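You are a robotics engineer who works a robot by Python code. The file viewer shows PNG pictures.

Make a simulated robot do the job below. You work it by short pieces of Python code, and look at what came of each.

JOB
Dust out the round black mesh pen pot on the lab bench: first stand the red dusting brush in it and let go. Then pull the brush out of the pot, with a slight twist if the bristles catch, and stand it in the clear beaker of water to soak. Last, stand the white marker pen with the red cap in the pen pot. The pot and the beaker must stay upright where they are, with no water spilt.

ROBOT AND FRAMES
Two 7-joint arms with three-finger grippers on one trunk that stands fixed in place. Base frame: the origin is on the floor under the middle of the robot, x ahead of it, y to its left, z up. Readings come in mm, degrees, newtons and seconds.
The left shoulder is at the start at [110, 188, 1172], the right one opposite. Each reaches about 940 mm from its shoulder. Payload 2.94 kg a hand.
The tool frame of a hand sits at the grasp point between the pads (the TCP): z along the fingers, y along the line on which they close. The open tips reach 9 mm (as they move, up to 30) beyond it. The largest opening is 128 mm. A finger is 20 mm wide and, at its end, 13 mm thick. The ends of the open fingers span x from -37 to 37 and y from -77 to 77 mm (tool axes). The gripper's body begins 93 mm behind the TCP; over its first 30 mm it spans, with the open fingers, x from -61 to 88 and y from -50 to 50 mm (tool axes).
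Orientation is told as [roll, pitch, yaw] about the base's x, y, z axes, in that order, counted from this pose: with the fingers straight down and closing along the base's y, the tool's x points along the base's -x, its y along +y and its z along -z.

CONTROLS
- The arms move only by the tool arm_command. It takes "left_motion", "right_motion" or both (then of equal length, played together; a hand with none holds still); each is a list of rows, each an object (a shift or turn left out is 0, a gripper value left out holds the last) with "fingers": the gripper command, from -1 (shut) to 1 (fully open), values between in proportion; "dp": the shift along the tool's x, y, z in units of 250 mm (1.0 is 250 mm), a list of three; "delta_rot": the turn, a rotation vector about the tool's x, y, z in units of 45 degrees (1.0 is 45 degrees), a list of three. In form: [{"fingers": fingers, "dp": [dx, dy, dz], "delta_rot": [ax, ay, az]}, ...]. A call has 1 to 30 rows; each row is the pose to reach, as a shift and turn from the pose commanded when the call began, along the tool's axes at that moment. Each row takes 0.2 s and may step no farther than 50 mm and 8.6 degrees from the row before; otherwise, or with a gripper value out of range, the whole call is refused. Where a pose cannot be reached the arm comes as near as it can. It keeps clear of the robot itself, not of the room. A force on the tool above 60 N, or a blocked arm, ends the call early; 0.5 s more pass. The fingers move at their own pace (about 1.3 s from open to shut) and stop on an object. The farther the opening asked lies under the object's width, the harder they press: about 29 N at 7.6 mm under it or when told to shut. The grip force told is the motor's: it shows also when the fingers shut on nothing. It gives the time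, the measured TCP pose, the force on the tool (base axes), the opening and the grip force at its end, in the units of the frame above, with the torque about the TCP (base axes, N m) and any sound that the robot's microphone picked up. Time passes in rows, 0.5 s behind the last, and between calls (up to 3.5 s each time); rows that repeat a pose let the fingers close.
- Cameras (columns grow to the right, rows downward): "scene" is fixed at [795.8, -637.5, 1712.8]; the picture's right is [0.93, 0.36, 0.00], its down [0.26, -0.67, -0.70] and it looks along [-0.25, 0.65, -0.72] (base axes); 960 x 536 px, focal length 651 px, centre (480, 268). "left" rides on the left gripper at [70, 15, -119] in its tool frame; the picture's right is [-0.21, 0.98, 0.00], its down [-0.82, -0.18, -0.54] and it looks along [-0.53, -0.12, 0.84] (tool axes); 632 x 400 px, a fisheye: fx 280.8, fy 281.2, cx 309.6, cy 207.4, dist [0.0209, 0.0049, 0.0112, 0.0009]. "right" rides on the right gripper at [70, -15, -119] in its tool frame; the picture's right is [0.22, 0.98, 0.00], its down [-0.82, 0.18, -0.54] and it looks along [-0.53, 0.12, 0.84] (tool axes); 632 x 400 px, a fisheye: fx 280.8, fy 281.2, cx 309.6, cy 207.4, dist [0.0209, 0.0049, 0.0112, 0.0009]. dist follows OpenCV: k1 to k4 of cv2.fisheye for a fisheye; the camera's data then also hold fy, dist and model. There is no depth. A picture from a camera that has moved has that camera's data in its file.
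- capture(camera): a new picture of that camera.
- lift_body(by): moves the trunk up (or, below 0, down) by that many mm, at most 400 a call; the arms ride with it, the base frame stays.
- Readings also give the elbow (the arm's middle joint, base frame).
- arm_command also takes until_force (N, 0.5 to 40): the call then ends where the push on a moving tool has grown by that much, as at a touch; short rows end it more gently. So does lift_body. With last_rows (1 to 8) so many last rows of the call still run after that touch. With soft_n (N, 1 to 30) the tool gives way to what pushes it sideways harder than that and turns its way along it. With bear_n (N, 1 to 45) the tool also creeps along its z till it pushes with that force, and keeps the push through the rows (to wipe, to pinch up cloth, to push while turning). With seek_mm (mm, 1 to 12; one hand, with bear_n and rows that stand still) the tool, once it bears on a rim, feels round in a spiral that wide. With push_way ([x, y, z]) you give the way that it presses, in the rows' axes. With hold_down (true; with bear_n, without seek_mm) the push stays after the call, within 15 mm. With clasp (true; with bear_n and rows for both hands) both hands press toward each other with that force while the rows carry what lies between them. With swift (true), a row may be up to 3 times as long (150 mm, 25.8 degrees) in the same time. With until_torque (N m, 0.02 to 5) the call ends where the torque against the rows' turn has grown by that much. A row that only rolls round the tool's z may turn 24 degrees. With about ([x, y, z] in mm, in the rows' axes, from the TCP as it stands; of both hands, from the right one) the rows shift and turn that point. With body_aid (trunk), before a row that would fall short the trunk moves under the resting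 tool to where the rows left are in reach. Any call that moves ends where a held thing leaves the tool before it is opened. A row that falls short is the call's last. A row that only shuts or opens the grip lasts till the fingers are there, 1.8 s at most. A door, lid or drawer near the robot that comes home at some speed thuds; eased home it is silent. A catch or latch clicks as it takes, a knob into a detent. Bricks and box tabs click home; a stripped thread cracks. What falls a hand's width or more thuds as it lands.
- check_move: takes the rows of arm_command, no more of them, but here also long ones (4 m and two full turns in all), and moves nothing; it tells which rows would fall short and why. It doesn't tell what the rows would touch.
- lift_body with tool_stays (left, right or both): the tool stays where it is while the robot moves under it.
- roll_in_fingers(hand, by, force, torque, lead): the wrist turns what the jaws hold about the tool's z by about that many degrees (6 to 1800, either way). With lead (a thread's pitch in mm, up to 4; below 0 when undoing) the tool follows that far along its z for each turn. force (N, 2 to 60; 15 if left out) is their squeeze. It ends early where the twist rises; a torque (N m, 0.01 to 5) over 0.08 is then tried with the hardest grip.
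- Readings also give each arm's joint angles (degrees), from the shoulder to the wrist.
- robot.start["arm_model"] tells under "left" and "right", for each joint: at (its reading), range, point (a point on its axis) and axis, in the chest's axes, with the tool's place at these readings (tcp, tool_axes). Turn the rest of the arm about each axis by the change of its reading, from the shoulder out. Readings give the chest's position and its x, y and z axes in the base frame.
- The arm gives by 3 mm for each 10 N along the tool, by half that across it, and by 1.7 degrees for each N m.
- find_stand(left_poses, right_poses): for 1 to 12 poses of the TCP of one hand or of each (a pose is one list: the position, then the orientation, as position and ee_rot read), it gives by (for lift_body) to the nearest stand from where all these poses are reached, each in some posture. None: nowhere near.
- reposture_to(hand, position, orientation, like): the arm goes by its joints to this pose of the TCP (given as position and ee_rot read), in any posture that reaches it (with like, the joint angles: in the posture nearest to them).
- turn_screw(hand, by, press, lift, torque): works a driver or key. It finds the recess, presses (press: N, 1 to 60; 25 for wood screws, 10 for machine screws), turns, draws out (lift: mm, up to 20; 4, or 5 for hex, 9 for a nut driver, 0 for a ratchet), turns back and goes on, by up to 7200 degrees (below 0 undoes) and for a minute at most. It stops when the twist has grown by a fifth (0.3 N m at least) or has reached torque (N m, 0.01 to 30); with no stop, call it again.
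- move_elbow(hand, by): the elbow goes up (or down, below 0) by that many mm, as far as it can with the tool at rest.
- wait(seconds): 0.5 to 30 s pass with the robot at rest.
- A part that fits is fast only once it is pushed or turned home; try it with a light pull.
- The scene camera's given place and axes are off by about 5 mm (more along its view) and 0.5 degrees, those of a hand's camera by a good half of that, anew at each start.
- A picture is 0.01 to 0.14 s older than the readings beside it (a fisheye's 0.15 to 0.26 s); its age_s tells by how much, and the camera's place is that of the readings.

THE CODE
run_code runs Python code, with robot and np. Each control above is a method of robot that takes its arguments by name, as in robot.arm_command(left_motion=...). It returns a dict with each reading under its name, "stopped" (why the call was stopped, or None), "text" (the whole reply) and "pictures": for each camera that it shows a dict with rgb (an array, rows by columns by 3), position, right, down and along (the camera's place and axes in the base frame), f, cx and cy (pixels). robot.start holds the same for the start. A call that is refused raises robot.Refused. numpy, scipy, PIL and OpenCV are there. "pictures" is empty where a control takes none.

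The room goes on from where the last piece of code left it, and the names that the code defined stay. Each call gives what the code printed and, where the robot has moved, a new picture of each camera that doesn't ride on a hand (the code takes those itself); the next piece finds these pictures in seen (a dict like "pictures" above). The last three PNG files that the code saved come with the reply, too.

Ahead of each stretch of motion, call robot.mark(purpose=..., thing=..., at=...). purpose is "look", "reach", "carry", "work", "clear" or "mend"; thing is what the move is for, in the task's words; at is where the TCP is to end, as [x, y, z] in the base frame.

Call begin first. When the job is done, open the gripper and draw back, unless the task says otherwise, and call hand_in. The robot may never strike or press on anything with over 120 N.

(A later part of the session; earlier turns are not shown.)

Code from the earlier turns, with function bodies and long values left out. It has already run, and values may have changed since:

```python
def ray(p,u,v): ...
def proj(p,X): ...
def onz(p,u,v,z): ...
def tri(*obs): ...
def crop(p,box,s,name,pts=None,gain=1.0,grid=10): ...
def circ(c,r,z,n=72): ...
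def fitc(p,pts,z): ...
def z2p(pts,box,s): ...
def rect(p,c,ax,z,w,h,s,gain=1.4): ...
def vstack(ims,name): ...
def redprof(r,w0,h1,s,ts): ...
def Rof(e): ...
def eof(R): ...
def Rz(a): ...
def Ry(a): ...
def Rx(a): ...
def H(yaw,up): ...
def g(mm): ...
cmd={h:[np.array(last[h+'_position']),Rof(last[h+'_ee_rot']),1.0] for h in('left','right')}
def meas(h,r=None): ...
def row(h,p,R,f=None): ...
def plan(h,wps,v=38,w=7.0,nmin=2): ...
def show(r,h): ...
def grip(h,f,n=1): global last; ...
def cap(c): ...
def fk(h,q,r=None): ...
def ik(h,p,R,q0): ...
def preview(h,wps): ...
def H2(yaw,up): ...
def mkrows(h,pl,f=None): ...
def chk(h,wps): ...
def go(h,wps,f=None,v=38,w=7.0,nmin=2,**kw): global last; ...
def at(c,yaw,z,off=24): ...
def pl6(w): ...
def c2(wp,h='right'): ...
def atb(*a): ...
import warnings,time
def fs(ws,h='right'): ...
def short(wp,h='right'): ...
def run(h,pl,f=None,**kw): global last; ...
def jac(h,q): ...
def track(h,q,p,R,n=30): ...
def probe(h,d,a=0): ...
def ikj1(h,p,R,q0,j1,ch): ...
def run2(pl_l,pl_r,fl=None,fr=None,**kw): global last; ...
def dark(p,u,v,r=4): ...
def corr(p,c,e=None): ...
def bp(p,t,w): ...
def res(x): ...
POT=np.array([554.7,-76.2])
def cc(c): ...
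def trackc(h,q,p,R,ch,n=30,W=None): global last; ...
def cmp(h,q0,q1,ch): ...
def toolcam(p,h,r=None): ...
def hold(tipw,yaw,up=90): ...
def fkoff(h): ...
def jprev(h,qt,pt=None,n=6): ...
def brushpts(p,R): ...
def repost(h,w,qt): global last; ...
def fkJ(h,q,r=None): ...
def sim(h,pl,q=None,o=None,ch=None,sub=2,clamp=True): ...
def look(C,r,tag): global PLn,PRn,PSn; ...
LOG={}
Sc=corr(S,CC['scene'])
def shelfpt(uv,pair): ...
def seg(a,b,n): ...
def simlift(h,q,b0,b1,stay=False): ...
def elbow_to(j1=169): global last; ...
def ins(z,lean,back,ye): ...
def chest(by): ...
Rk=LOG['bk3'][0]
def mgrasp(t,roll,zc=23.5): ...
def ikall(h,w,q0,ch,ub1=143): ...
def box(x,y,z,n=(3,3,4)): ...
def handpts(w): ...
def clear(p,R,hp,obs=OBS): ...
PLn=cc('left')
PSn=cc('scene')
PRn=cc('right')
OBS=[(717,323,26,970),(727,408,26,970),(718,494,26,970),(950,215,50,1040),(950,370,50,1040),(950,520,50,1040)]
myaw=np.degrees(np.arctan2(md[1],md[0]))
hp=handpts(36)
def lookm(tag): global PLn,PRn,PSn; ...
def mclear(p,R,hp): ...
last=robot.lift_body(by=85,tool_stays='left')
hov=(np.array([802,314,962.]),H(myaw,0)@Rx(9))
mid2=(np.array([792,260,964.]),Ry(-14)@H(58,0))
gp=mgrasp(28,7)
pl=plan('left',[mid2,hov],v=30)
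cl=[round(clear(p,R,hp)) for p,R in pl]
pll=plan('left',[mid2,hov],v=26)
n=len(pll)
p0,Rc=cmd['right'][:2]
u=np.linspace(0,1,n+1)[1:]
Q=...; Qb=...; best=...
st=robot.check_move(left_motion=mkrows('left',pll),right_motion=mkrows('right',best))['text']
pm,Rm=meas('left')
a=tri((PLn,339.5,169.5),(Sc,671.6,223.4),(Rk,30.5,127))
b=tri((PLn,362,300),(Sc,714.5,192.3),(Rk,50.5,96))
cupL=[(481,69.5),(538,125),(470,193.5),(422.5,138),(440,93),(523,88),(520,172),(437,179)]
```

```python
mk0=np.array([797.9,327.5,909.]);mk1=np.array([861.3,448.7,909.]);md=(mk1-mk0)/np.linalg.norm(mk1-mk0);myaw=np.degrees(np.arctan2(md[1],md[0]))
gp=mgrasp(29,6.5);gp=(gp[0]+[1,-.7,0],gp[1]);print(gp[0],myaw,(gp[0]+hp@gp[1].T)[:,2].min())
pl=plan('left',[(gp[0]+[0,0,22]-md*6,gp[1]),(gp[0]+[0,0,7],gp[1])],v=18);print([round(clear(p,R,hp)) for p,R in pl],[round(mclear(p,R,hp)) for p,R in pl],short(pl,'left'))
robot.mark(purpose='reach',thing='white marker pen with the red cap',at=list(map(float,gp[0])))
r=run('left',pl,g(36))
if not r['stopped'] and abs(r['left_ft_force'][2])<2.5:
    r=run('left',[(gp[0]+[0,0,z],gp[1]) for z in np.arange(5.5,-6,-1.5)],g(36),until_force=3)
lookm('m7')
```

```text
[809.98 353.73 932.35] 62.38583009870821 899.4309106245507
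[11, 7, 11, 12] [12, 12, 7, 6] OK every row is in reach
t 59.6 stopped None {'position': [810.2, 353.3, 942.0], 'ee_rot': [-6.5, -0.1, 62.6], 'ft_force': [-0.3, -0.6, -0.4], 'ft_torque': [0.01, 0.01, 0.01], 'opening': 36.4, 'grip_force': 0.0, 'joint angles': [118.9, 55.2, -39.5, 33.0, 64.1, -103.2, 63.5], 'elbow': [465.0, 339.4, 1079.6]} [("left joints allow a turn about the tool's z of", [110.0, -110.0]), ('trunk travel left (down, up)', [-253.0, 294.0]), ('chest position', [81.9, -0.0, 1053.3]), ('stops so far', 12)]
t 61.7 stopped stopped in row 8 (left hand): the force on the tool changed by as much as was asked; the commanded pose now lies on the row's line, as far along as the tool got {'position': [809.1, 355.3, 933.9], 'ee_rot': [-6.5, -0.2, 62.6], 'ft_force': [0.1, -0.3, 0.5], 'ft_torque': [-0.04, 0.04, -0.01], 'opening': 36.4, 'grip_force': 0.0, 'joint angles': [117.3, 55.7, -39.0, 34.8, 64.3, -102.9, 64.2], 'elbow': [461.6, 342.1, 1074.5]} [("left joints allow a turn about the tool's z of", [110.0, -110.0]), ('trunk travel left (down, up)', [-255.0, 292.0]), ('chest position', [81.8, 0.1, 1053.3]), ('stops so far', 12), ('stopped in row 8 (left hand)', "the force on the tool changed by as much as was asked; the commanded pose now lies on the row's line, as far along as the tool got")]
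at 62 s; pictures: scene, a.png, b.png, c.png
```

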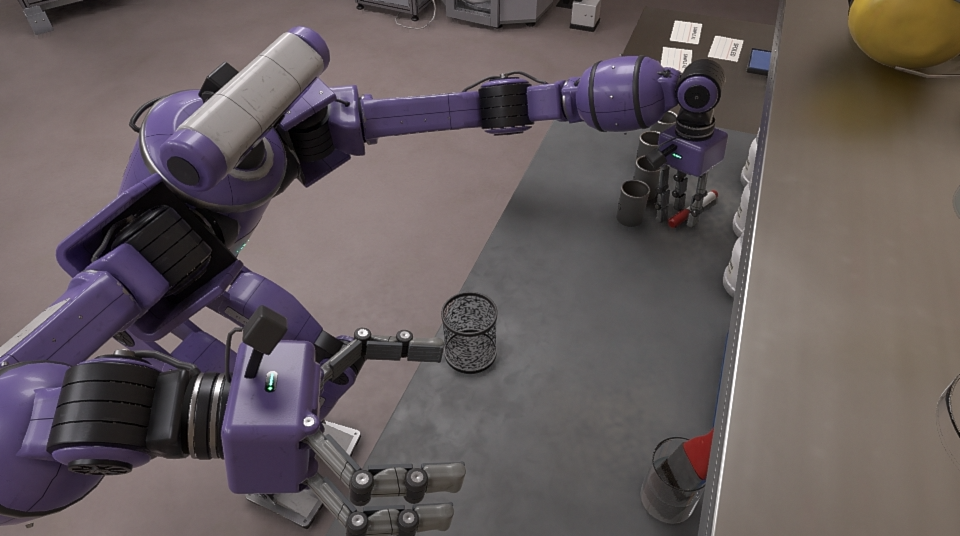

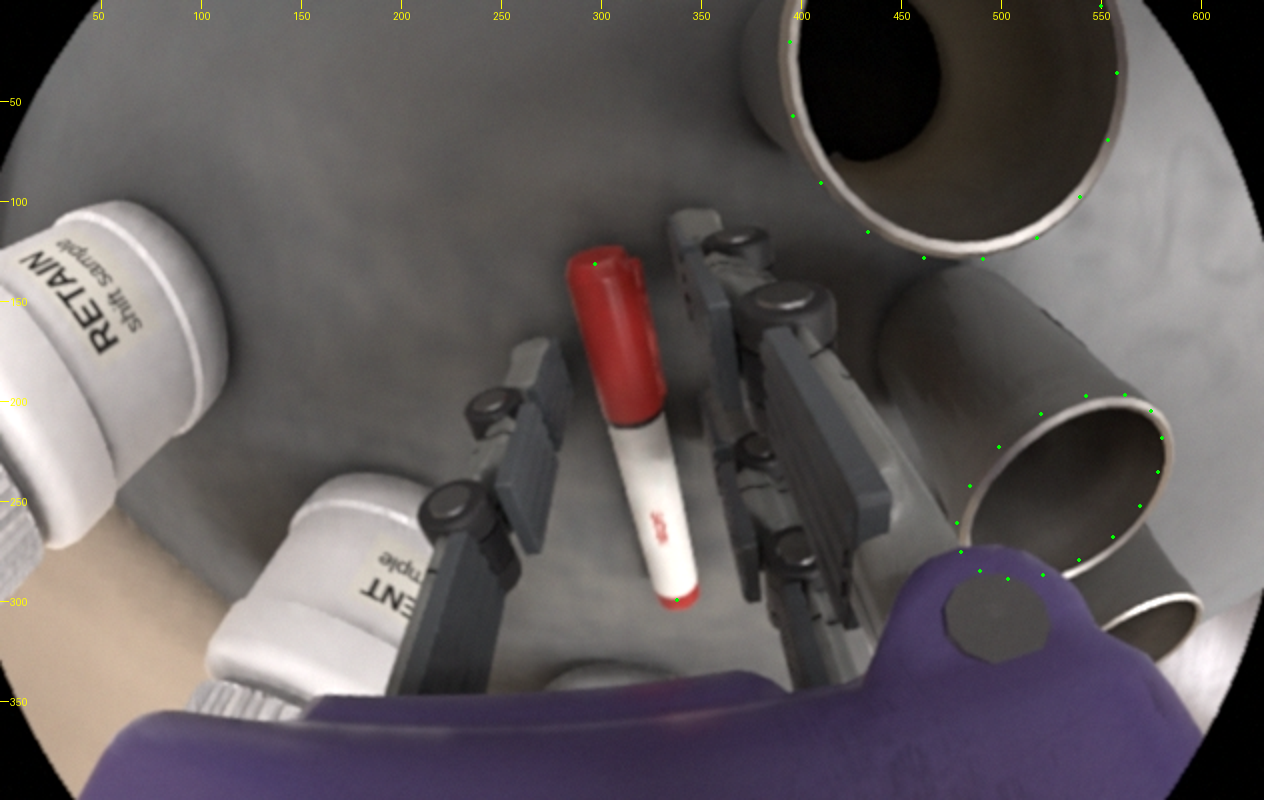

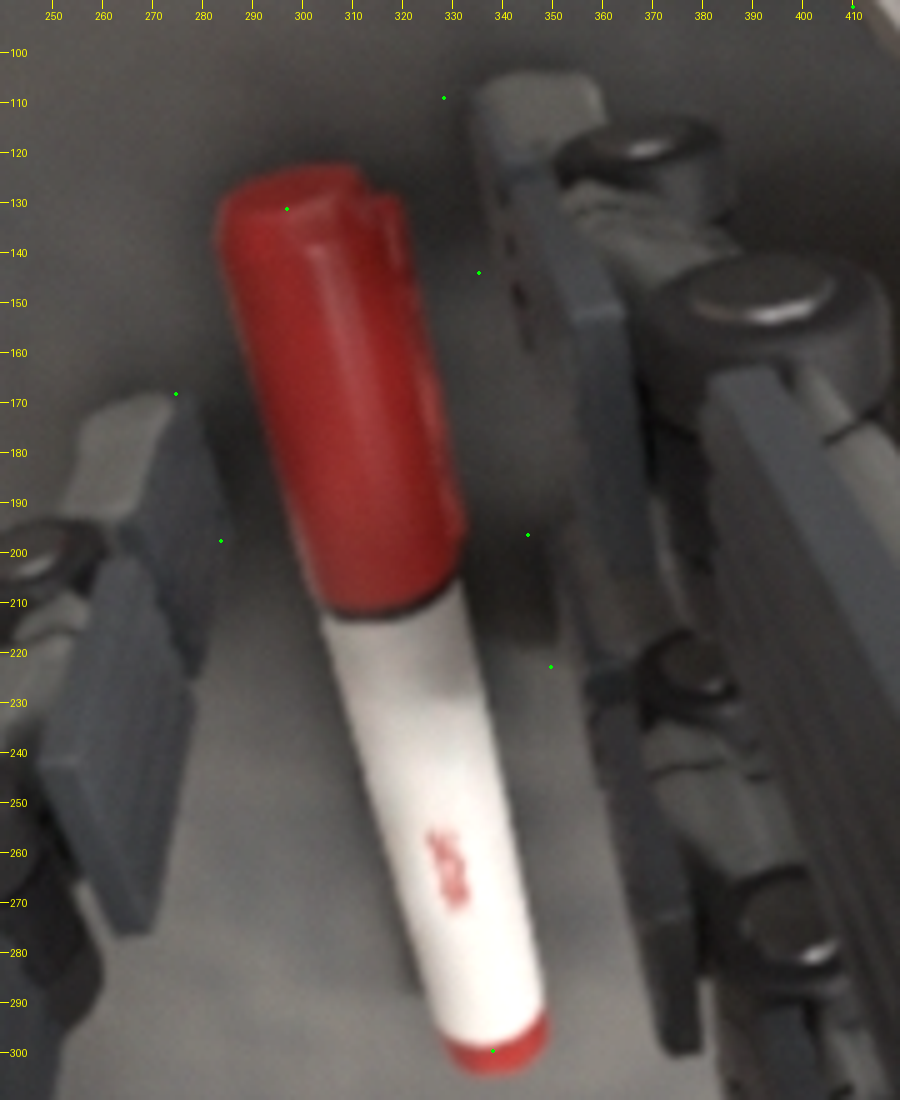

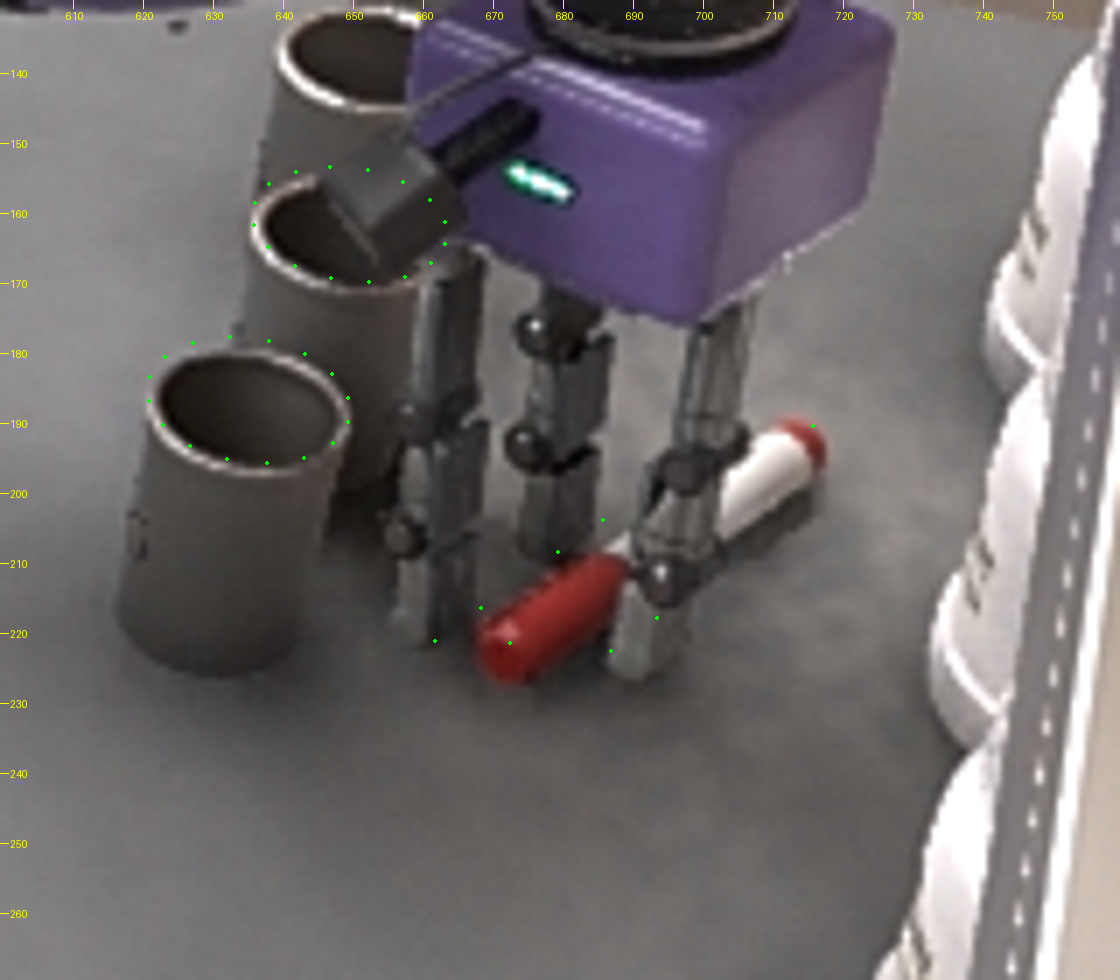

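```python
cmd['left'][0]=np.array([gp[0][0],gp[0][1],933.3]);cmd['left'][1]=gp[1]
grip('left',-1.0,1)
lookm('m8')
tm=np.array([-107.5,0,24.5]);tcap=np.array([29.5,0,24.5])
mp=np.array([tm+(tcap-tm)*s for s in np.linspace(0,1,8)])
def mh(tipw,yaw,up): R=H2(yaw,up);return (np.array(tipw,float)-R@tm,R)
hp2=np.r_[handpts(19),mp+[0,9,0],mp-[0,9,0],mp+[0,0,9]]
OB2=OBS+[(*POT,43,995)]
for ye in (-90,-75,-60):
    wps=[(cmd['left'][0]+[0,-6,30],gp[1]),(np.array([785,285,1005.]),H2(-113,15)@Rx(7)),(np.array([680,120,1085.]),H2((ye-113)/2,45)@Rx(3)),mh([*POT,1015],ye,72)]
    pl=plan('left',wps);Q=sim('left',pl+seg(pl[-1],mh([*POT,925],ye,70),4),clamp=False)
    print(ye,len(pl),short(pl+[mh([*POT,925],ye,70)],'left'),Q[:,0].round(),Q[-1].round(),[round(clear(p,R,hp2,OB2)) for p,R in pl],[round((p+hp2@R.T)[:,2].min()) for p,R in pl])
```

```text
t 62.5 stopped None {'position': [809.5, 353.6, 933.0], 'ee_rot': [-6.5, -0.2, 62.6], 'ft_force': [0.4, -0.6, 0.4], 'mean force': [-0.39, 0.37, -0.01], 'ft_torque': [0.03, -0.02, 0.0], 'opening': 19.6, 'grip_force': 28.7, 'joint angles': [117.4, 55.6, -39.0, 34.7, 64.3, -102.9, 64.2], 'elbow': [462.6, 344.4, 1077.6]} [("left joints allow a turn about the tool's z of", [110.0, -110.0]), ('trunk travel left (down, up)', [-255.0, 292.0]), ('chest position', [81.9, 0.1, 1053.3]), ('stops so far', 12)]
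-90 17 row 2, 3, 4, 5, 6, 7, 8, 9, 10, 11 (row 2:  body; short by 10.0 mm and 0.0 degrees [119. 123. 125. 124. 122. 119. 116. 113. 109. 106. 103. 101.  99.  97.  95.  94.  94.  91.  88.  86.  83.] [ 83.  33.  -6. 113.  91. -80. 161.] [18, 20, 25, 28, 33, 32, 37, 65, 103, 143, 139, 111, 85, 49, 15, 17, 17] [913, 938, 943, 946, 953, 960, 968, 976, 982, 987, 992, 997, 1001, 1006, 1009, 1012, 1012]
-75 17 row 2, 3, 4, 5, 6, 7, 8, 9, 16, 17, 18 (row 2:  body; short by 10.0 mm and 0.0 degrees [119. 123. 125. 124. 122. 118. 114. 110. 107. 103. 100.  98.  96.  94.  93.  92.  92.  89.  87.  84.  81.] [ 81.  37.  -9. 124.  76. -75. 178.] [18, 20, 25, 27, 33, 29, 33, 64, 102, 141, 138, 110, 85, 49, 15, 17, 17] [913, 938, 943, 946, 953, 960, 968, 976, 982, 987, 992, 996, 1001, 1005, 1009, 1012, 1012]
-60 16 row 2, 3, 4, 5, 6, 7, 13, 14, 15, 16, 17 (row 2:  body; short by 10.0 mm and 0.0 degrees [120. 123. 126. 124. 120. 116. 111. 106. 102.  99.  96.  94.  93.  93.  94.  94.  91.  88.  85.  82.] [ 82.  39. -14. 132.  57. -75. 198.] [18, 20, 26, 27, 37, 23, 43, 81, 123, 147, 118, 89, 56, 17, 17, 17] [913, 939, 943, 947, 955, 963, 971, 979, 985, 990, 995, 1000, 1005, 1009, 1012, 1012]
at 62 s; pictures: scene, a.png, b.png, c.png
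```

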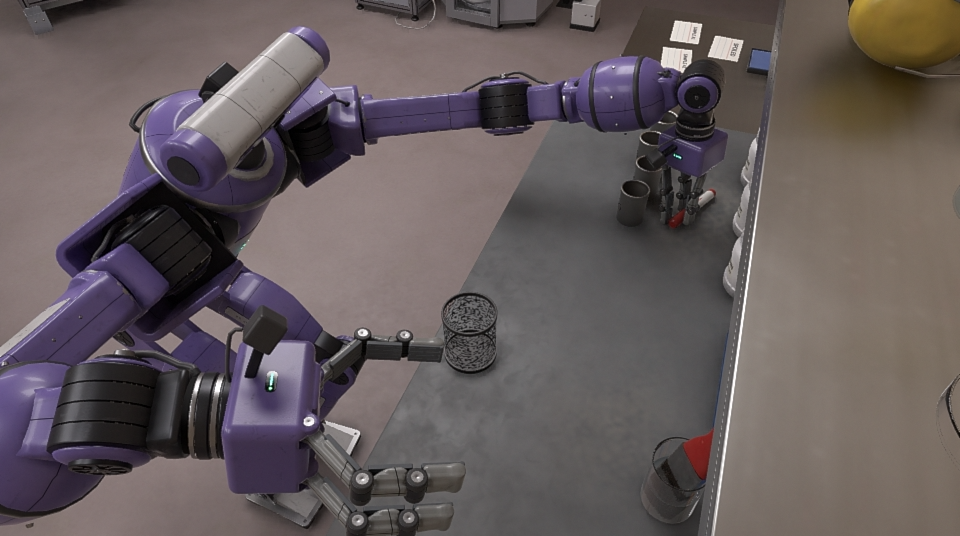

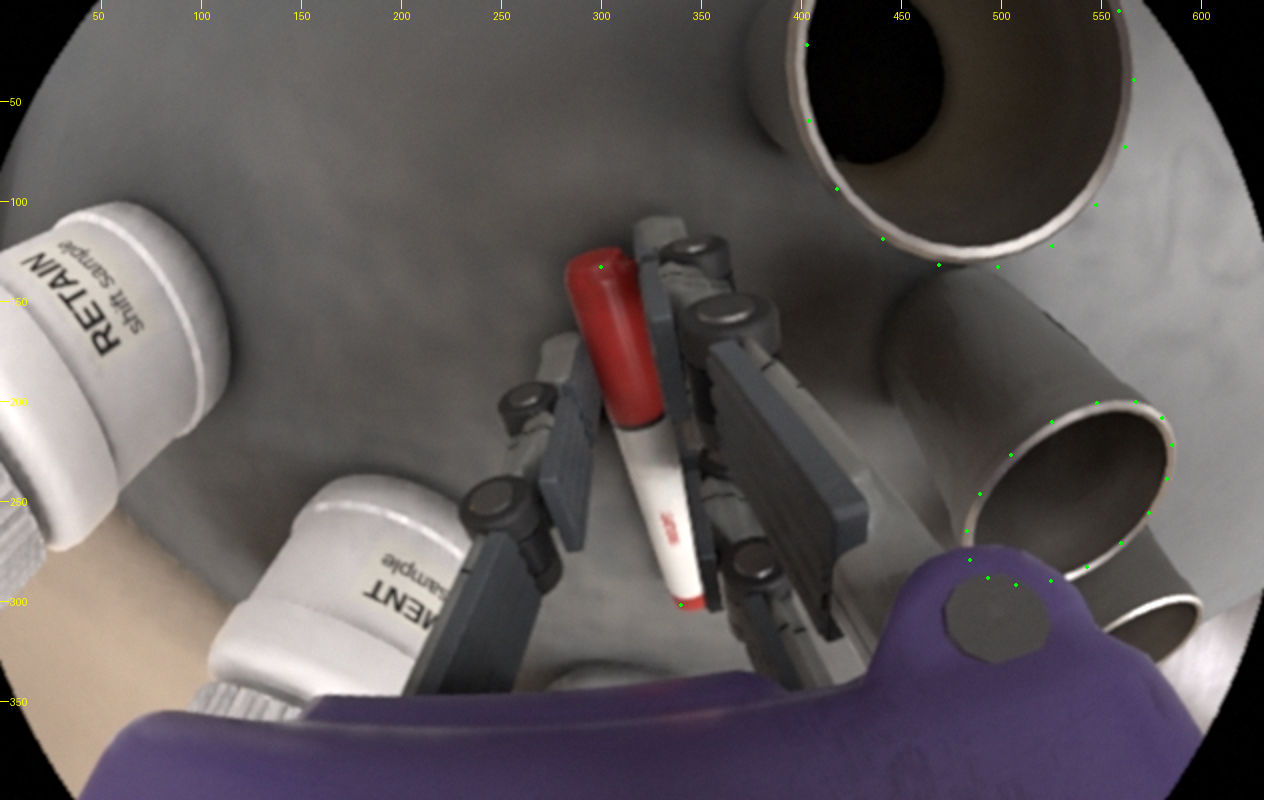

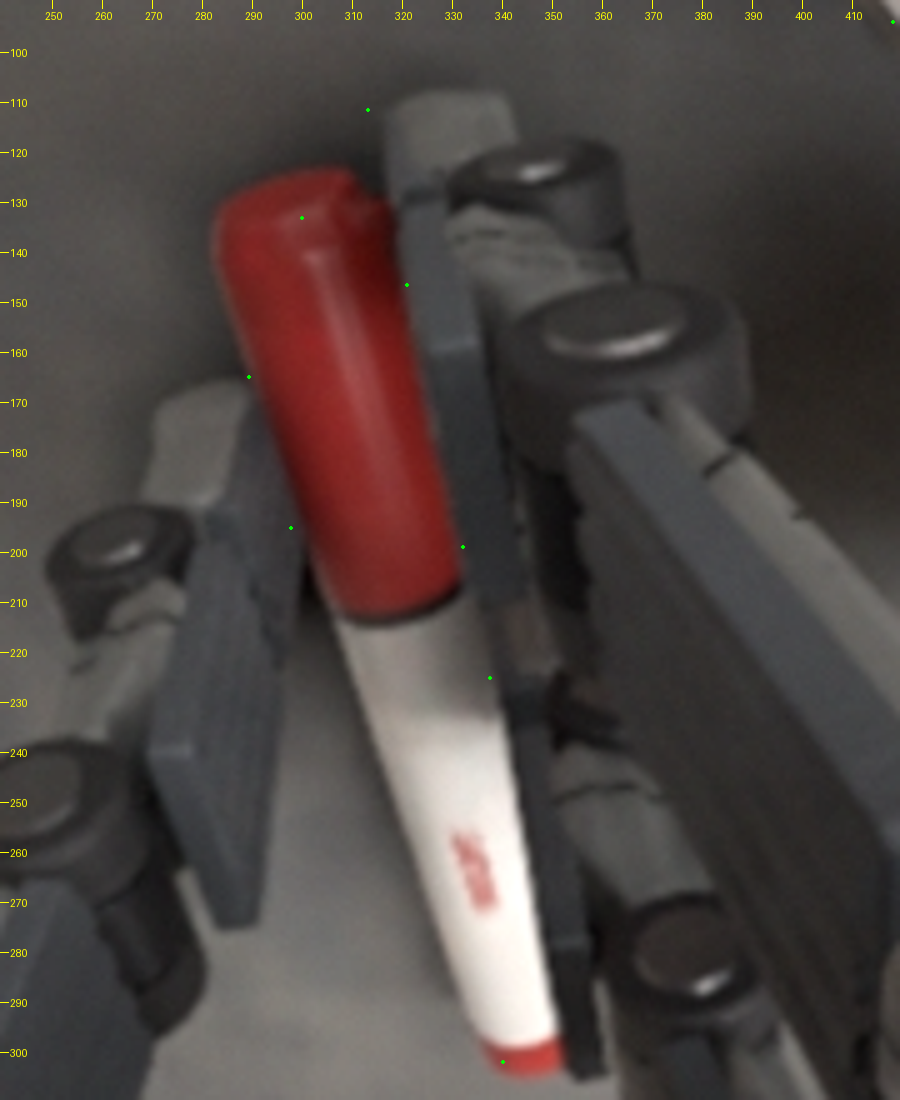

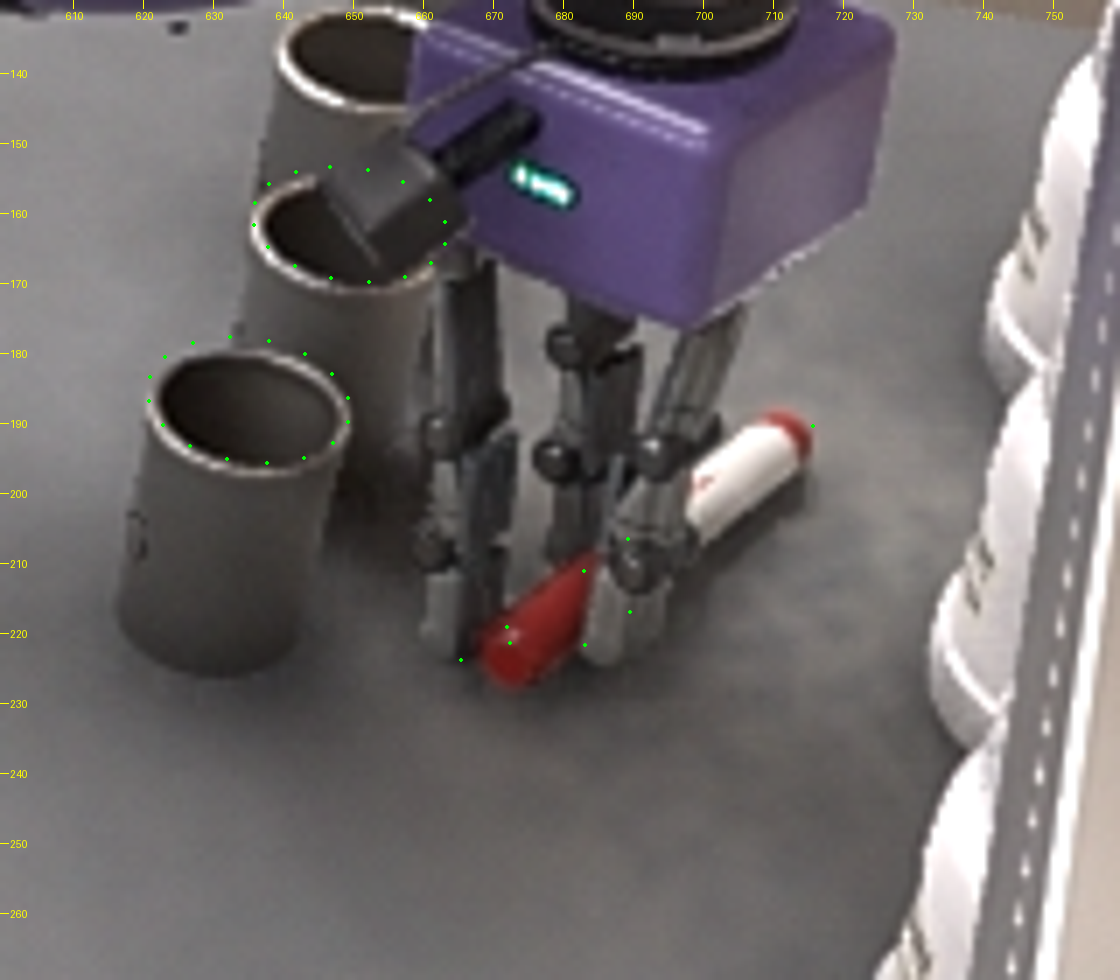

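```python
tm=np.array([-108,2.5,24.5]);tcap=np.array([29.5,-2,24.5])
p0=cmd['left'][0];rng=np.random.default_rng(2);out=[];cands=[]
for i in range(260):
    v=[rng.uniform(-118,-88),rng.uniform(12,22),rng.uniform(958,985),rng.uniform(0,14),rng.uniform(6,20),rng.uniform(640,730),rng.uniform(60,170),rng.uniform(1030,1090),rng.uniform(30,60),rng.uniform(-130,-100),rng.uniform(-5,15)]
    wps=[(p0+[-4,-20,v[1]],gp[1]),(np.array([783,265,v[2]]),H2(-117,v[3])@Rx(v[4])),(np.array(v[5:8]),H2(v[9],v[8])@Rx(v[10])),mh([*POT,1018],v[0],72)]
    pl=plan('left',wps);end=mh([*POT,925],v[0],70);Q=sim('left',pl+seg(pl[-1],end,4),clamp=False)
    el=fk('left',Q[-1])[2][3]
    out.append([i,Q[:,0].max(),Q[:,6].max(),Q[:,1].min(),el[0],el[2],len(pl),min(clear(p,R,hp2,OB2) for p,R in pl),min((p+hp2@R.T)[:,2].min() for p,R in pl[1:]),*v]);cands.append((pl,end,Q))
out=np.array(out);ok=out[(out[:,7]>14)&(out[:,8]>915)&(out[:,2]<160)&(out[:,1]<119.5)];ok=ok[np.argsort(-ok[:,5]+4*ok[:,6])];print(len(ok))
for o_ in ok[:8]:
    pl,end,Q=cands[int(o_[0])];print(o_.round(),short(pl+[end],'left'))
```

```text
42
[  40.  118.  148.   31.  450.  885.   17.   16.  921. -117.   18.  959.    1.   12.  651.  110. 1081.   35. -106.   15.] OK every row is in reach
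[ 243.  118.  147.   36.  445.  889.   18.   15.  925. -111.   19.  983.   13.   18.  652.  164. 1055.   34. -128.    9.] OK every row is in reach
[ 255.  118.  147.   31.  447.  880.   16.   16.  921. -114.   16.  965.    3.   11.  718.  112. 1047.   32. -121.   14.] OK every row is in reach
[ 231.  118.  146.   30.  448.  880.   16.   16.  918. -116.   17.  973.   13.   10.  668.   87. 1074.   39. -109.    7.] OK every row is in reach
[  94.  118.  147.   32.  445.  880.   16.   16.  923. -113.   15.  974.    5.    8.  645.  102. 1074.   40. -118.   11.] OK every row is in reach
[ 215.  118.  145.   27.  450.  878.   16.   15.  930. -118.   22.  985.    3.   11.  724.   89. 1055.   34. -104.    3.] OK every row is in reach
[ 252.  118.  148.   30.  446.  877.   16.   16.  921. -114.   16.  974.   11.    7.  682.  146. 1058.   38. -103.    2.] OK every row is in reach
[   6.  118.  145.   32.  448.  884.   18.   16.  922. -115.   17.  971.    9.   13.  724.  143. 1064.   49. -115.   14.] OK every row is in reach
at 62 s; pictures: scene
```

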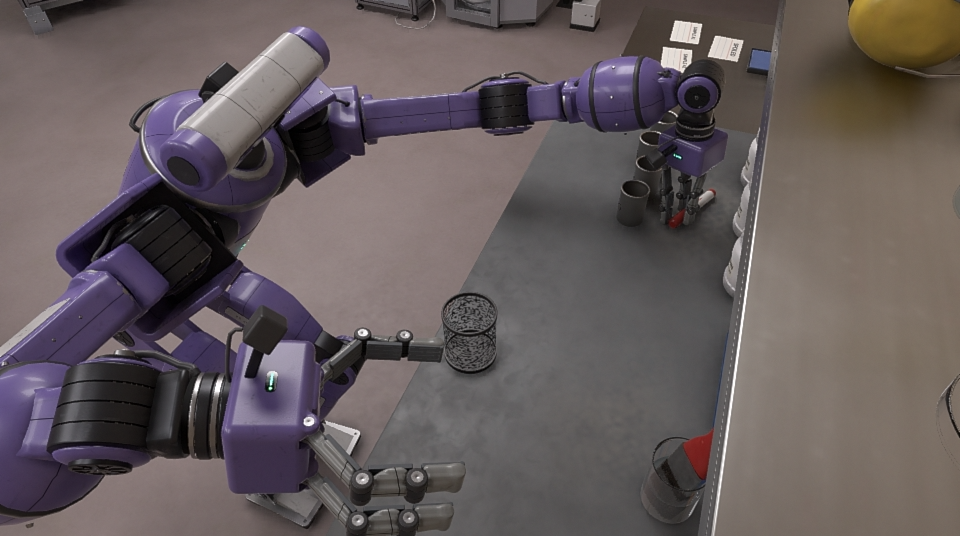

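```python
def armclear(q,ch=None,h='left'):
    pts=fkJ(h,q,ch)[3];S_=[(pts[2]+(pts[3]-pts[2])*s,55) for s in(.5,.75)]+[(pts[3],80),(pts[4],60),(pts[4]+(pts[5]-pts[4])*.45,85),(pts[5],65)]
    return min(np.hypot(max(488-c[0],0),max(c[2]-900,0))-r for c,r in S_)
o=fkoff('left');q0=np.array(last['left_joint angles']);sv=list(cmd['left'])
for by in (0,60,110,150):
    q1=simlift('left',q0,-112,-112+by);ch=chest(-112+by) if by else last;print('by',by,q1,simlift('right',last['right_joint angles'],-112,-112+by))
    cmd['left'][0]=p0+[0,0,by]
    for ye in (-115,-100,-88):
      for up in (70,62):
        wps=([(p0+[-4,-20,17],gp[1]),(np.array([783,265,965]),H2(-117,3)@Rx(11))] if by==0 else [])+[(np.array([680,130,1085.]),H2(-110,33)@Rx(10)),mh([*POT,1018],ye,up)]
        pl=plan('left',wps);Q=sim('left',pl+seg(pl[-1],mh([*POT,922],ye,up),4),q1,o,ch,clamp=False)
        print('   ',ye,up,Q[-1].round(),fk('left',Q[-1],ch)[2][3].round(),round(armclear(Q[-5],ch)),round(min(armclear(q,ch) for q in Q)))
cmd['left']=sv
```

```text
by 0 [ 117.4   55.6  -39.    34.7   64.3 -102.9   64.2] [166.1 117.2 -97.6  95.8 -58.4  43.5 -20.9]
    -115 70 [ 91.  30.  -9.  93. 110. -95. 139.] [446. 256. 878.] -34 -53
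    -115 62 [ 95.  31. -13.  94. 106. -96. 142.] [458. 252. 901.] -10 -52
    -100 70 [ 86.  33.  -8. 105. 100. -84. 151.] [429. 284. 860.] -44 -48
    -100 62 [ 91.  34. -12. 105.  97. -87. 155.] [446. 278. 888.] -20 -47
    -88 70 [ 83.  36.  -8. 114.  90. -77. 163.] [417. 304. 852.] -42 -42
    -88 62 [ 89.  37. -13. 112.  88. -81. 167.] [438. 297. 884.] -22 -44
by 60 [119.3  50.7 -41.1  22.7  62.7 -99.9  58.7] [ 164.1  115.1 -100.7   93.8  -56.1   41.9  -22.9]
    -115 70 [ 83.  29. -11.  91. 108. -94. 131.] [417. 264. 913.] 1 -12
    -115 62 [ 86.  30. -15.  92. 104. -95. 135.] [429. 261. 933.] 18 -13
    -100 70 [ 77.  32.  -9. 103.  99. -83. 143.] [393. 290. 890.] -6 -8
    -100 62 [ 82.  33. -14. 103.  95. -85. 148.] [412. 285. 916.] 8 -7
    -88 70 [ 73.  33. -10. 112.  89. -75. 155.] [377. 307. 878.] -4 -4
    -88 62 [ 79.  35. -15. 111.  86. -79. 160.] [401. 301. 907.] 5 -4
by 110 [122.1  45.9 -44.2  10.1  62.3 -96.9  52.9] [ 162.7  113.4 -102.8   92.1  -54.2   41.1  -24.3]
    -115 70 [ -64.  235.  268.  438. -190. -216.  252.] [ 342.  -32. 1085.] 195 113
    -115 62 [ -579.  -372.  1752.   -71. -1683.  -842.  1127.] [ 355.  -76. 1238.] 266 174
    -100 70 [-828.  180. 1243.   93.  -77. -283.  309.] [345. 306. 964.] 76 49
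    -100 62 [ 1155.  -690.   346.   101. -1348. -1165.  -218.] [387. 281. 935.] 31 22
    -88 70 [-30466. 137587.  22205. -12488.  14790. -53617. 140640.] [ 398.  388. 1274.] 242 146
    -88 62 [-192.  387.  191.  110.  447.   60. -509.] [ 373.  138. 1424.] 270 116
by 150 [121.   45.3 -45.4   9.3  63.  -97.1  52.6] [ 161.7  112.1 -104.1   90.9  -53.    40.9  -25.1]
    -115 70 [ 74.  29. -17.  86. 108. -90. 120.] [385. 277. 972.] 58 42
    -115 62 [ 77.  30. -21.  89. 104. -90. 125.] [397. 278. 990.] 72 48
    -100 70 [ 67.  32. -16.  99. 100. -77. 132.] [355. 308. 950.] 56 38
    -100 62 [ 72.  33. -20. 100.  95. -78. 138.] [375. 305. 972.] 65 53
    -88 70 [ 63.  34. -16. 108.  90. -68. 144.] [333. 327. 937.] 60 46
    -88 62 [ 68.  35. -21. 108.  85. -71. 150.] [360. 321. 962.] 64 58
at 62 s; pictures: none, as the robot has not moved
```

```python
def mk(v):
    wps=[(p0+[-4,-20,17],gp[1]),(np.array([778,255,v[2]]),H2(-117,v[3])@Rx(v[4])),(np.array(v[5:8]),H2(v[9],v[8])@Rx(v[10])),mh([*POT,1018],v[0],v[1]+2)]
    pl=plan('left',wps);end=mh([*POT,922],v[0],v[1]);Q=sim('left',pl+seg(pl[-1],end,4),clamp=False,sub=1);return pl,end,Q
def ev(v):
    pl,end,Q=mk(v)
    return np.array([Q[:,0].max(),Q[:,6].max(),Q[:,5].min(),min(armclear(q) for q in Q[-9:]),len(pl),min(clear(p,R,hp2,OB2) for p,R in pl),min((p+hp2@R.T)[:,2].min() for p,R in pl[1:])])
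lo=np.array([-125,58,958,-12,4,540,60,980,-10,-140,-10]);hi=np.array([-85,72,990,5,22,720,220,1090,45,-85,30])
def cost(m): return 20*max(m[0]-118.3,0)+5*max(m[1]-160,0)+10*max(-111-m[2],0)+max(60-m[3],0)+3*m[4]+5*max(15-m[5],0)+5*max(917-m[6],0)
t0=time.time();V=rng.uniform(lo,hi,(150,11));M=[ev(v) for v in V];Cs=np.array([cost(m) for m in M])
for it in range(5):
    el=V[np.argsort(Cs)[:12]];N=np.clip(rng.normal(el.mean(0),el.std(0)+.03*(hi-lo),(70,11)),lo,hi);Mn=[ev(v) for v in N];V=np.r_[V,N];M+=Mn;Cs=np.r_[Cs,[cost(m) for m in Mn]]
for i in np.argsort(Cs)[:4]:
    pl,end,Q=mk(V[i]);print(V[i].round(),M[i].round(),Q[-1].round(),fk('left',Q[-1])[2][3].round(),short(pl+[end],'left'))
print(time.time()-t0)
```

```text
[ -99.   68.  963.    4.   22.  636.  186. 1077.   29. -132.   30.] [ 118.  156. -107.  -31.   18.   16.  921.] [ 89.  43. -17. 106. 107. -74. 150.] [432. 331. 900.] OK every row is in reach
[ -99.   72.  958.    4.   20.  630.  133. 1067.   44. -124.   30.] [ 118.  155. -106.  -35.   17.   16.  919.] [ 86.  41. -13. 106. 107. -75. 149.] [425. 324. 878.] OK every row is in reach
[ -99.   70.  976.    5.   18.  609.  173. 1081.   33. -121.   24.] [ 118.  157. -108.  -37.   17.   16.  924.] [ 86.  40. -13. 106. 105. -76. 150.] [428. 320. 880.] OK every row is in reach
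[ -96.   72.  984.    1.   22.  648.  123. 1063.   32. -134.   25.] [ 118.  159. -109.  -34.   17.   14.  926.] [ 84.  41. -13. 109. 103. -73. 152.] [420. 328. 873.] OK every row is in reach
12.220623970031738
at 62 s; pictures: scene
```

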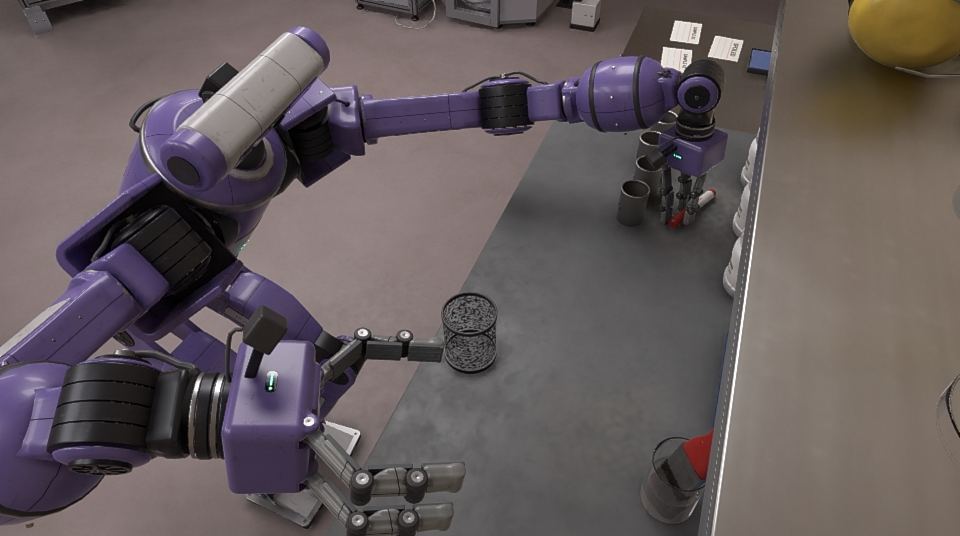

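```python
ye=-100
wps=[(p0+[-4,-20,18],gp[1]),(np.array([778,255,975.]),H2(-117,4)@Rx(16)),(np.array([660,130,1070.]),H2(-116,30)@Rx(14)),mh([*POT,1018],ye,72)]
pl=plan('left',wps);Q=sim('left',pl,clamp=False)
for (p,R),q in zip(pl,Q):print(p.round(),q.round(),fk('left',q)[2][3].round(),round(armclear(q)),round(clear(p,R,hp2,OB2)),round((p+hp2@R.T)[:,2].min()))
for k in (6,7,8):
  for j in (116,122):
    a,b,pts=fk('left',Q[k]);q2,e=ikj1('left',a,b,Q[k],j,last);Q2=sim('left',pl[k+1:]+seg(pl[-1],mh([*POT,922],ye,70),4),q2,clamp=False)
    print(k,j,round(fk('left',q2)[2][3][2]-pts[3][2]),Q2[-5].round(),round(armclear(Q2[-5])),Q2[-1].round(),round(armclear(Q2[-1])))
```

```text
[808. 345. 942.] [ 118.   55.  -39.   36.   64. -104.   65.] [ 462.  342. 1077.] 99 16 909
[801. 316. 958.] [ 117.   56.  -37.   44.   66. -106.   72.] [ 459.  350. 1071.] 94 21 925
[789. 279. 968.] [ 111.   59.  -32.   58.   71. -106.   81.] [ 448.  372. 1050.] 76 26 930
[773. 247. 979.] [ 108.   60.  -28.   67.   74. -105.   89.] [ 440.  383. 1037.] 65 29 938
[753. 221. 996.] [ 107.   60.  -26.   72.   77. -107.   95.] [ 439.  386. 1035.] 63 41 950
[ 728.  198. 1017.] [ 107.   60.  -23.   75.   82. -110.  101.] [ 439.  385. 1035.] 63 42 962
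[ 702.  175. 1039.] [ 107.   59.  -20.   77.   87. -113.  107.] [ 442.  381. 1036.] 63 47 973
[ 678.  152. 1058.] [ 107.   58.  -17.   79.   93. -114.  114.] [ 445.  376. 1033.] 60 74 983
[ 657.  125. 1072.] [ 107.   56.  -15.   81.   98. -114.  121.] [ 448.  369. 1027.] 53 111 989
[ 638.   95. 1084.] [ 106.   54.  -13.   84.  102. -112.  128.] [ 452.  361. 1018.] 43 129 994
[ 620.   64. 1096.] [ 105.   52.  -11.   87.  105. -108.  134.] [ 455.  351. 1007.] 31 116 998
[ 603.   31. 1106.] [ 103.   49.   -9.   90.  107. -104.  141.] [459. 340. 993.] 17 96 1003
[ 587.   -3. 1115.] [101.  46.  -8.  93. 108. -99. 147.] [461. 326. 976.] 0 65 1007
[ 572.  -39. 1122.] [ 99.  42.  -7.  97. 108. -92. 152.] [462. 309. 956.] -19 24 1011
[ 559.  -75. 1127.] [ 97.  38.  -7. 100. 107. -86. 156.] [462. 291. 934.] -37 20 1015
[ 555.  -87. 1128.] [ 97.  37.  -7. 101. 106. -83. 157.] [461. 284. 927.] -42 21 1016
6 116 56 [105.  58. -32. 102. 128. -62. 146.] 45 [ 96.  58. -34. 106. 123. -58. 140.] 12
6 122 82 [111.  64. -44. 102. 138. -55. 139.] 88 [103.  64. -47. 106. 134. -51. 133.] 54
7 116 59 [105.  58. -32. 102. 128. -62. 146.] 45 [ 96.  58. -35. 106. 124. -58. 140.] 13
7 122 85 [111.  64. -44. 102. 138. -55. 139.] 88 [103.  64. -47. 106. 134. -51. 133.] 54
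8 116 66 [106.  59. -33. 102. 129. -61. 145.] 51 [ 96.  59. -36. 106. 125. -57. 139.] 18
8 122 92 [112.  65. -45. 102. 138. -55. 138.] 92 [103.  65. -48. 106. 134. -50. 133.] 57
at 62 s; pictures: none, as the robot has not moved
```

```python
wps=[(p0+[-4,-20,18],gp[1]),(np.array([778,255,975.]),H2(-117,4)@Rx(16)),(np.array([650,125,1078.]),H2(-118,32)@Rx(20))]
pl=plan('left',wps,v=36);Q=sim('left',pl,clamp=False);st=short(pl,'left');ac=[round(armclear(q)) for q in Q];cl=[round(clear(p,R,hp2,OB2)) for p,R in pl];print(st,ac,cl,Q[:,5].min(),Q[-1])
if st.startswith('OK') and min(ac)>38 and min(cl)>12:
    robot.mark(purpose='carry',thing='white marker pen into the pen pot',at=list(map(float,mh([*POT,922],ye,70)[0])))
    r=run('left',pl,-1.0)
    if not r['stopped']:
        q=np.array(last['left_joint angles']);a,b,pts=fk('left',q);q2,e=ikj1('left',a,b,q,123,last);dz=fk('left',q2)[2][3][2]-pts[3][2];print(dz)
        last=robot.move_elbow(hand='left',by=float(round(dz)));show(last,'left')
PLn=cc('left');pm,Rm=meas('left');crop(PLn,(0,0,632,400),2,'a.png',pts=proj(PLn,np.r_[[pm+Rm@tm,pm+Rm@tcap],circ(POT,42,992,24)]),gain=1.5,grid=50)
```

```text
OK every row is in reach [99, 94, 76, 65, 60, 56, 53, 50, 47, 47] [16, 21, 27, 29, 42, 53, 58, 78, 105, 116] -109.37095601216906 [ 103.17   57.76  -11.69   86.36   98.64 -109.37  122.04]
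t 64.9 stopped None {'position': [651.8, 126.2, 1077.6], 'ee_rot': [-20.0, 31.9, 62.1], 'ft_force': [0.6, 0.5, -1.0], 'ft_torque': [-0.02, 0.04, 0.0], 'opening': 19.6, 'grip_force': 29.0, 'joint angles': [106.7, 66.1, -23.9, 86.4, 107.3, -100.4, 119.8], 'elbow': [420.5, 414.7, 1049.9]} [("left joints allow a turn about the tool's z of", [290.0, -50.0]), ('trunk travel left (down, up)', [-255.0, 292.0]), ('chest position', [82.1, 0.2, 1052.8]), ('stops so far', 12)]
77.82388323763666
t 66.0 stopped None {'position': [652.0, 125.9, 1077.8], 'ee_rot': [-20.1, 32.0, 62.1], 'ft_force': [-0.4, 0.3, -0.8], 'ft_torque': [-0.02, 0.0, 0.0], 'opening': 19.6, 'grip_force': 28.8, 'joint angles': [116.4, 75.4, -44.9, 87.0, 118.7, -89.0, 115.0], 'elbow': [389.4, 440.3, 1106.6]} [('left hand out of reach, approached as far as the arm can', 'row 1'), ('trunk travel left (down, up)', [-255.0, 292.0]), ('chest position', [82.4, -0.2, 1055.8]), ('stops so far', 12)]
at 66 s; pictures: scene, a.png
```

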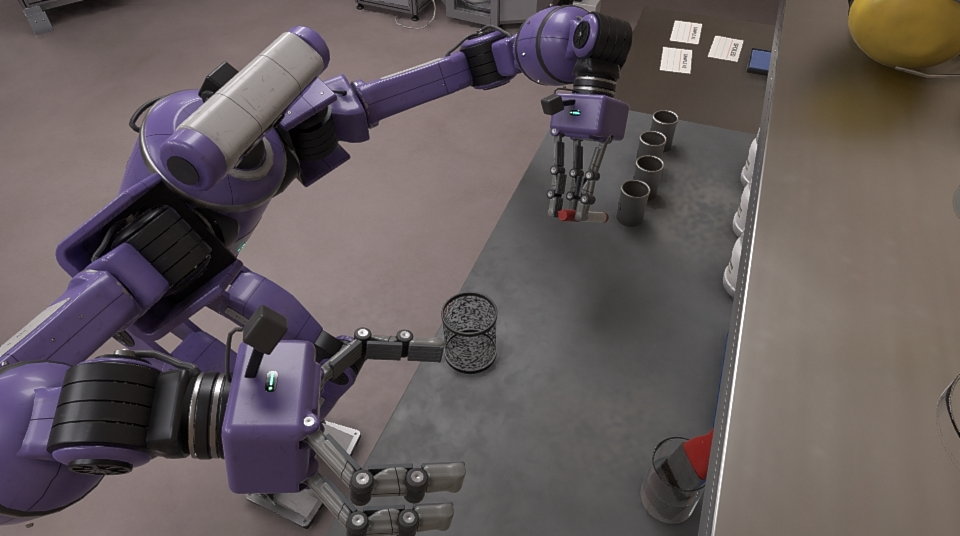

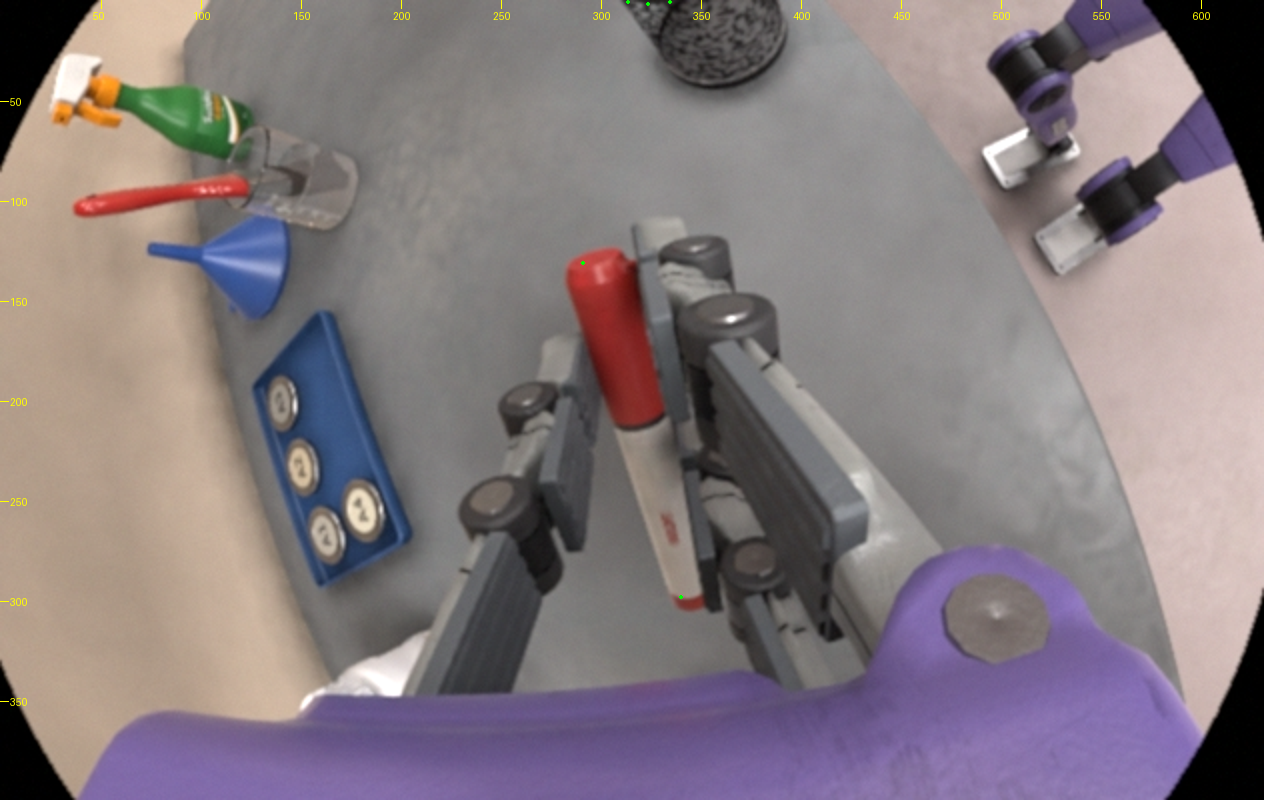

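```python
tm=np.array([-108,3.5,23.]);tcap=np.array([29.5,-1,23.5]);print(last['right_joint angles'])
res2={}
for ye in (-105,-95,-85,-78):
  for up in (70,):
    pl=plan('left',[mh([*POT,1016],ye,up+2)],v=36);end=mh([*POT,922],ye,up);Q=sim('left',pl+seg(pl[-1],end,4),clamp=False);res2[ye]=(pl,Q,short(pl+[end],'left'))
    print(ye,up,Q[:,0].round(),Q[-1].round(),Q[:,6].max().round(),[round(armclear(q)) for q in Q],min(round(clear(p,R,hp2,OB2)) for p,R in pl),res2[ye][2])
ye=-90;pl=plan('left',[mh([*POT,1018],ye,72)],v=36);Q=sim('left',pl,clamp=False);st=short(pl,'left');print(st,[round(clear(p,R,hp2,OB2)) for p,R in pl])
if st.startswith('OK') and min(armclear(q) for q in Q)>40 and min(clear(p,R,hp2,OB2) for p,R in pl)>12:
    run('left',pl,-1.0)
def lookp(tag):
    global PLn,PSn,PRn
    PLn=cc('left');PSn=cc('scene');PRn=cc('right');LOG[tag]=(PRn,PSn,PLn,dict(last));pm,Rm=meas('left');pts=np.r_[[pm+Rm@tm,pm+Rm@tcap],circ(POT,42,991,24)]
    crop(PLn,(0,0,632,400),2,'a.png',pts=proj(PLn,pts),gain=1.5,grid=50);crop(PRn,(0,0,632,400),2,'b.png',pts=proj(PRn,pts),gain=1.3,grid=50);crop(PSn,(410,200,550,385),5,'c.png',pts=proj(PSn,pts),gain=1.5)
lookp('p0')
```

```text
[166.0, 117.2, -97.6, 95.8, -58.4, 43.4, -21.0]
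-105 70 [116. 116. 115. 113. 112. 111. 110. 109. 107. 105. 103. 101.] [101.  60. -43. 102. 133. -58. 131.] 137.0 [146, 137, 128, 116, 103, 89, 75, 70, 61, 51, 43, 35] 13 OK every row is in reach
-95 70 [116. 115. 114. 112. 111. 110. 109. 109. 107. 105. 102. 100.] [100.  65. -44. 110. 126. -47. 141.] 147.0 [146, 139, 131, 121, 111, 99, 88, 85, 76, 68, 60, 52] 14 OK every row is in reach
-85 70 [116. 115. 113. 112. 111. 110. 110. 111. 108. 106. 104. 102.] [102.  70. -48. 118. 115. -36. 157.] 161.0 [146, 141, 135, 128, 121, 114, 109, 107, 100, 92, 85, 77] 15 OK every row is in reach
-78 70 [116. 114. 113. 111. 111. 111. 112. 113. 111. 109. 107. 106.] [106.  73. -53. 122. 101. -30. 174.] 175.0 [147, 143, 138, 133, 129, 126, 126, 127, 120, 112, 105, 98] 15 OK every row is in reach
OK every row is in reach [129, 122, 106, 81, 53, 15, 18, 20]
t 68.1 stopped None {'position': [557.9, -86.4, 1125.7], 'ee_rot': [-0.3, 71.9, 89.8], 'ft_force': [1.0, -0.1, -0.2], 'ft_torque': [-0.02, -0.02, 0.0], 'opening': 19.6, 'grip_force': 29.0, 'joint angles': [109.7, 67.7, -42.5, 109.9, 126.3, -46.2, 153.0], 'elbow': [418.9, 411.4, 1062.1]} [("left joints allow a turn about the tool's z of", [340.0, -20.0]), ('trunk travel left (down, up)', [-255.0, 292.0]), ('chest position', [82.5, -0.3, 1055.7]), ('stops so far', 12)]
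at 68 s; pictures: scene, a.png, b.png, c.png
```

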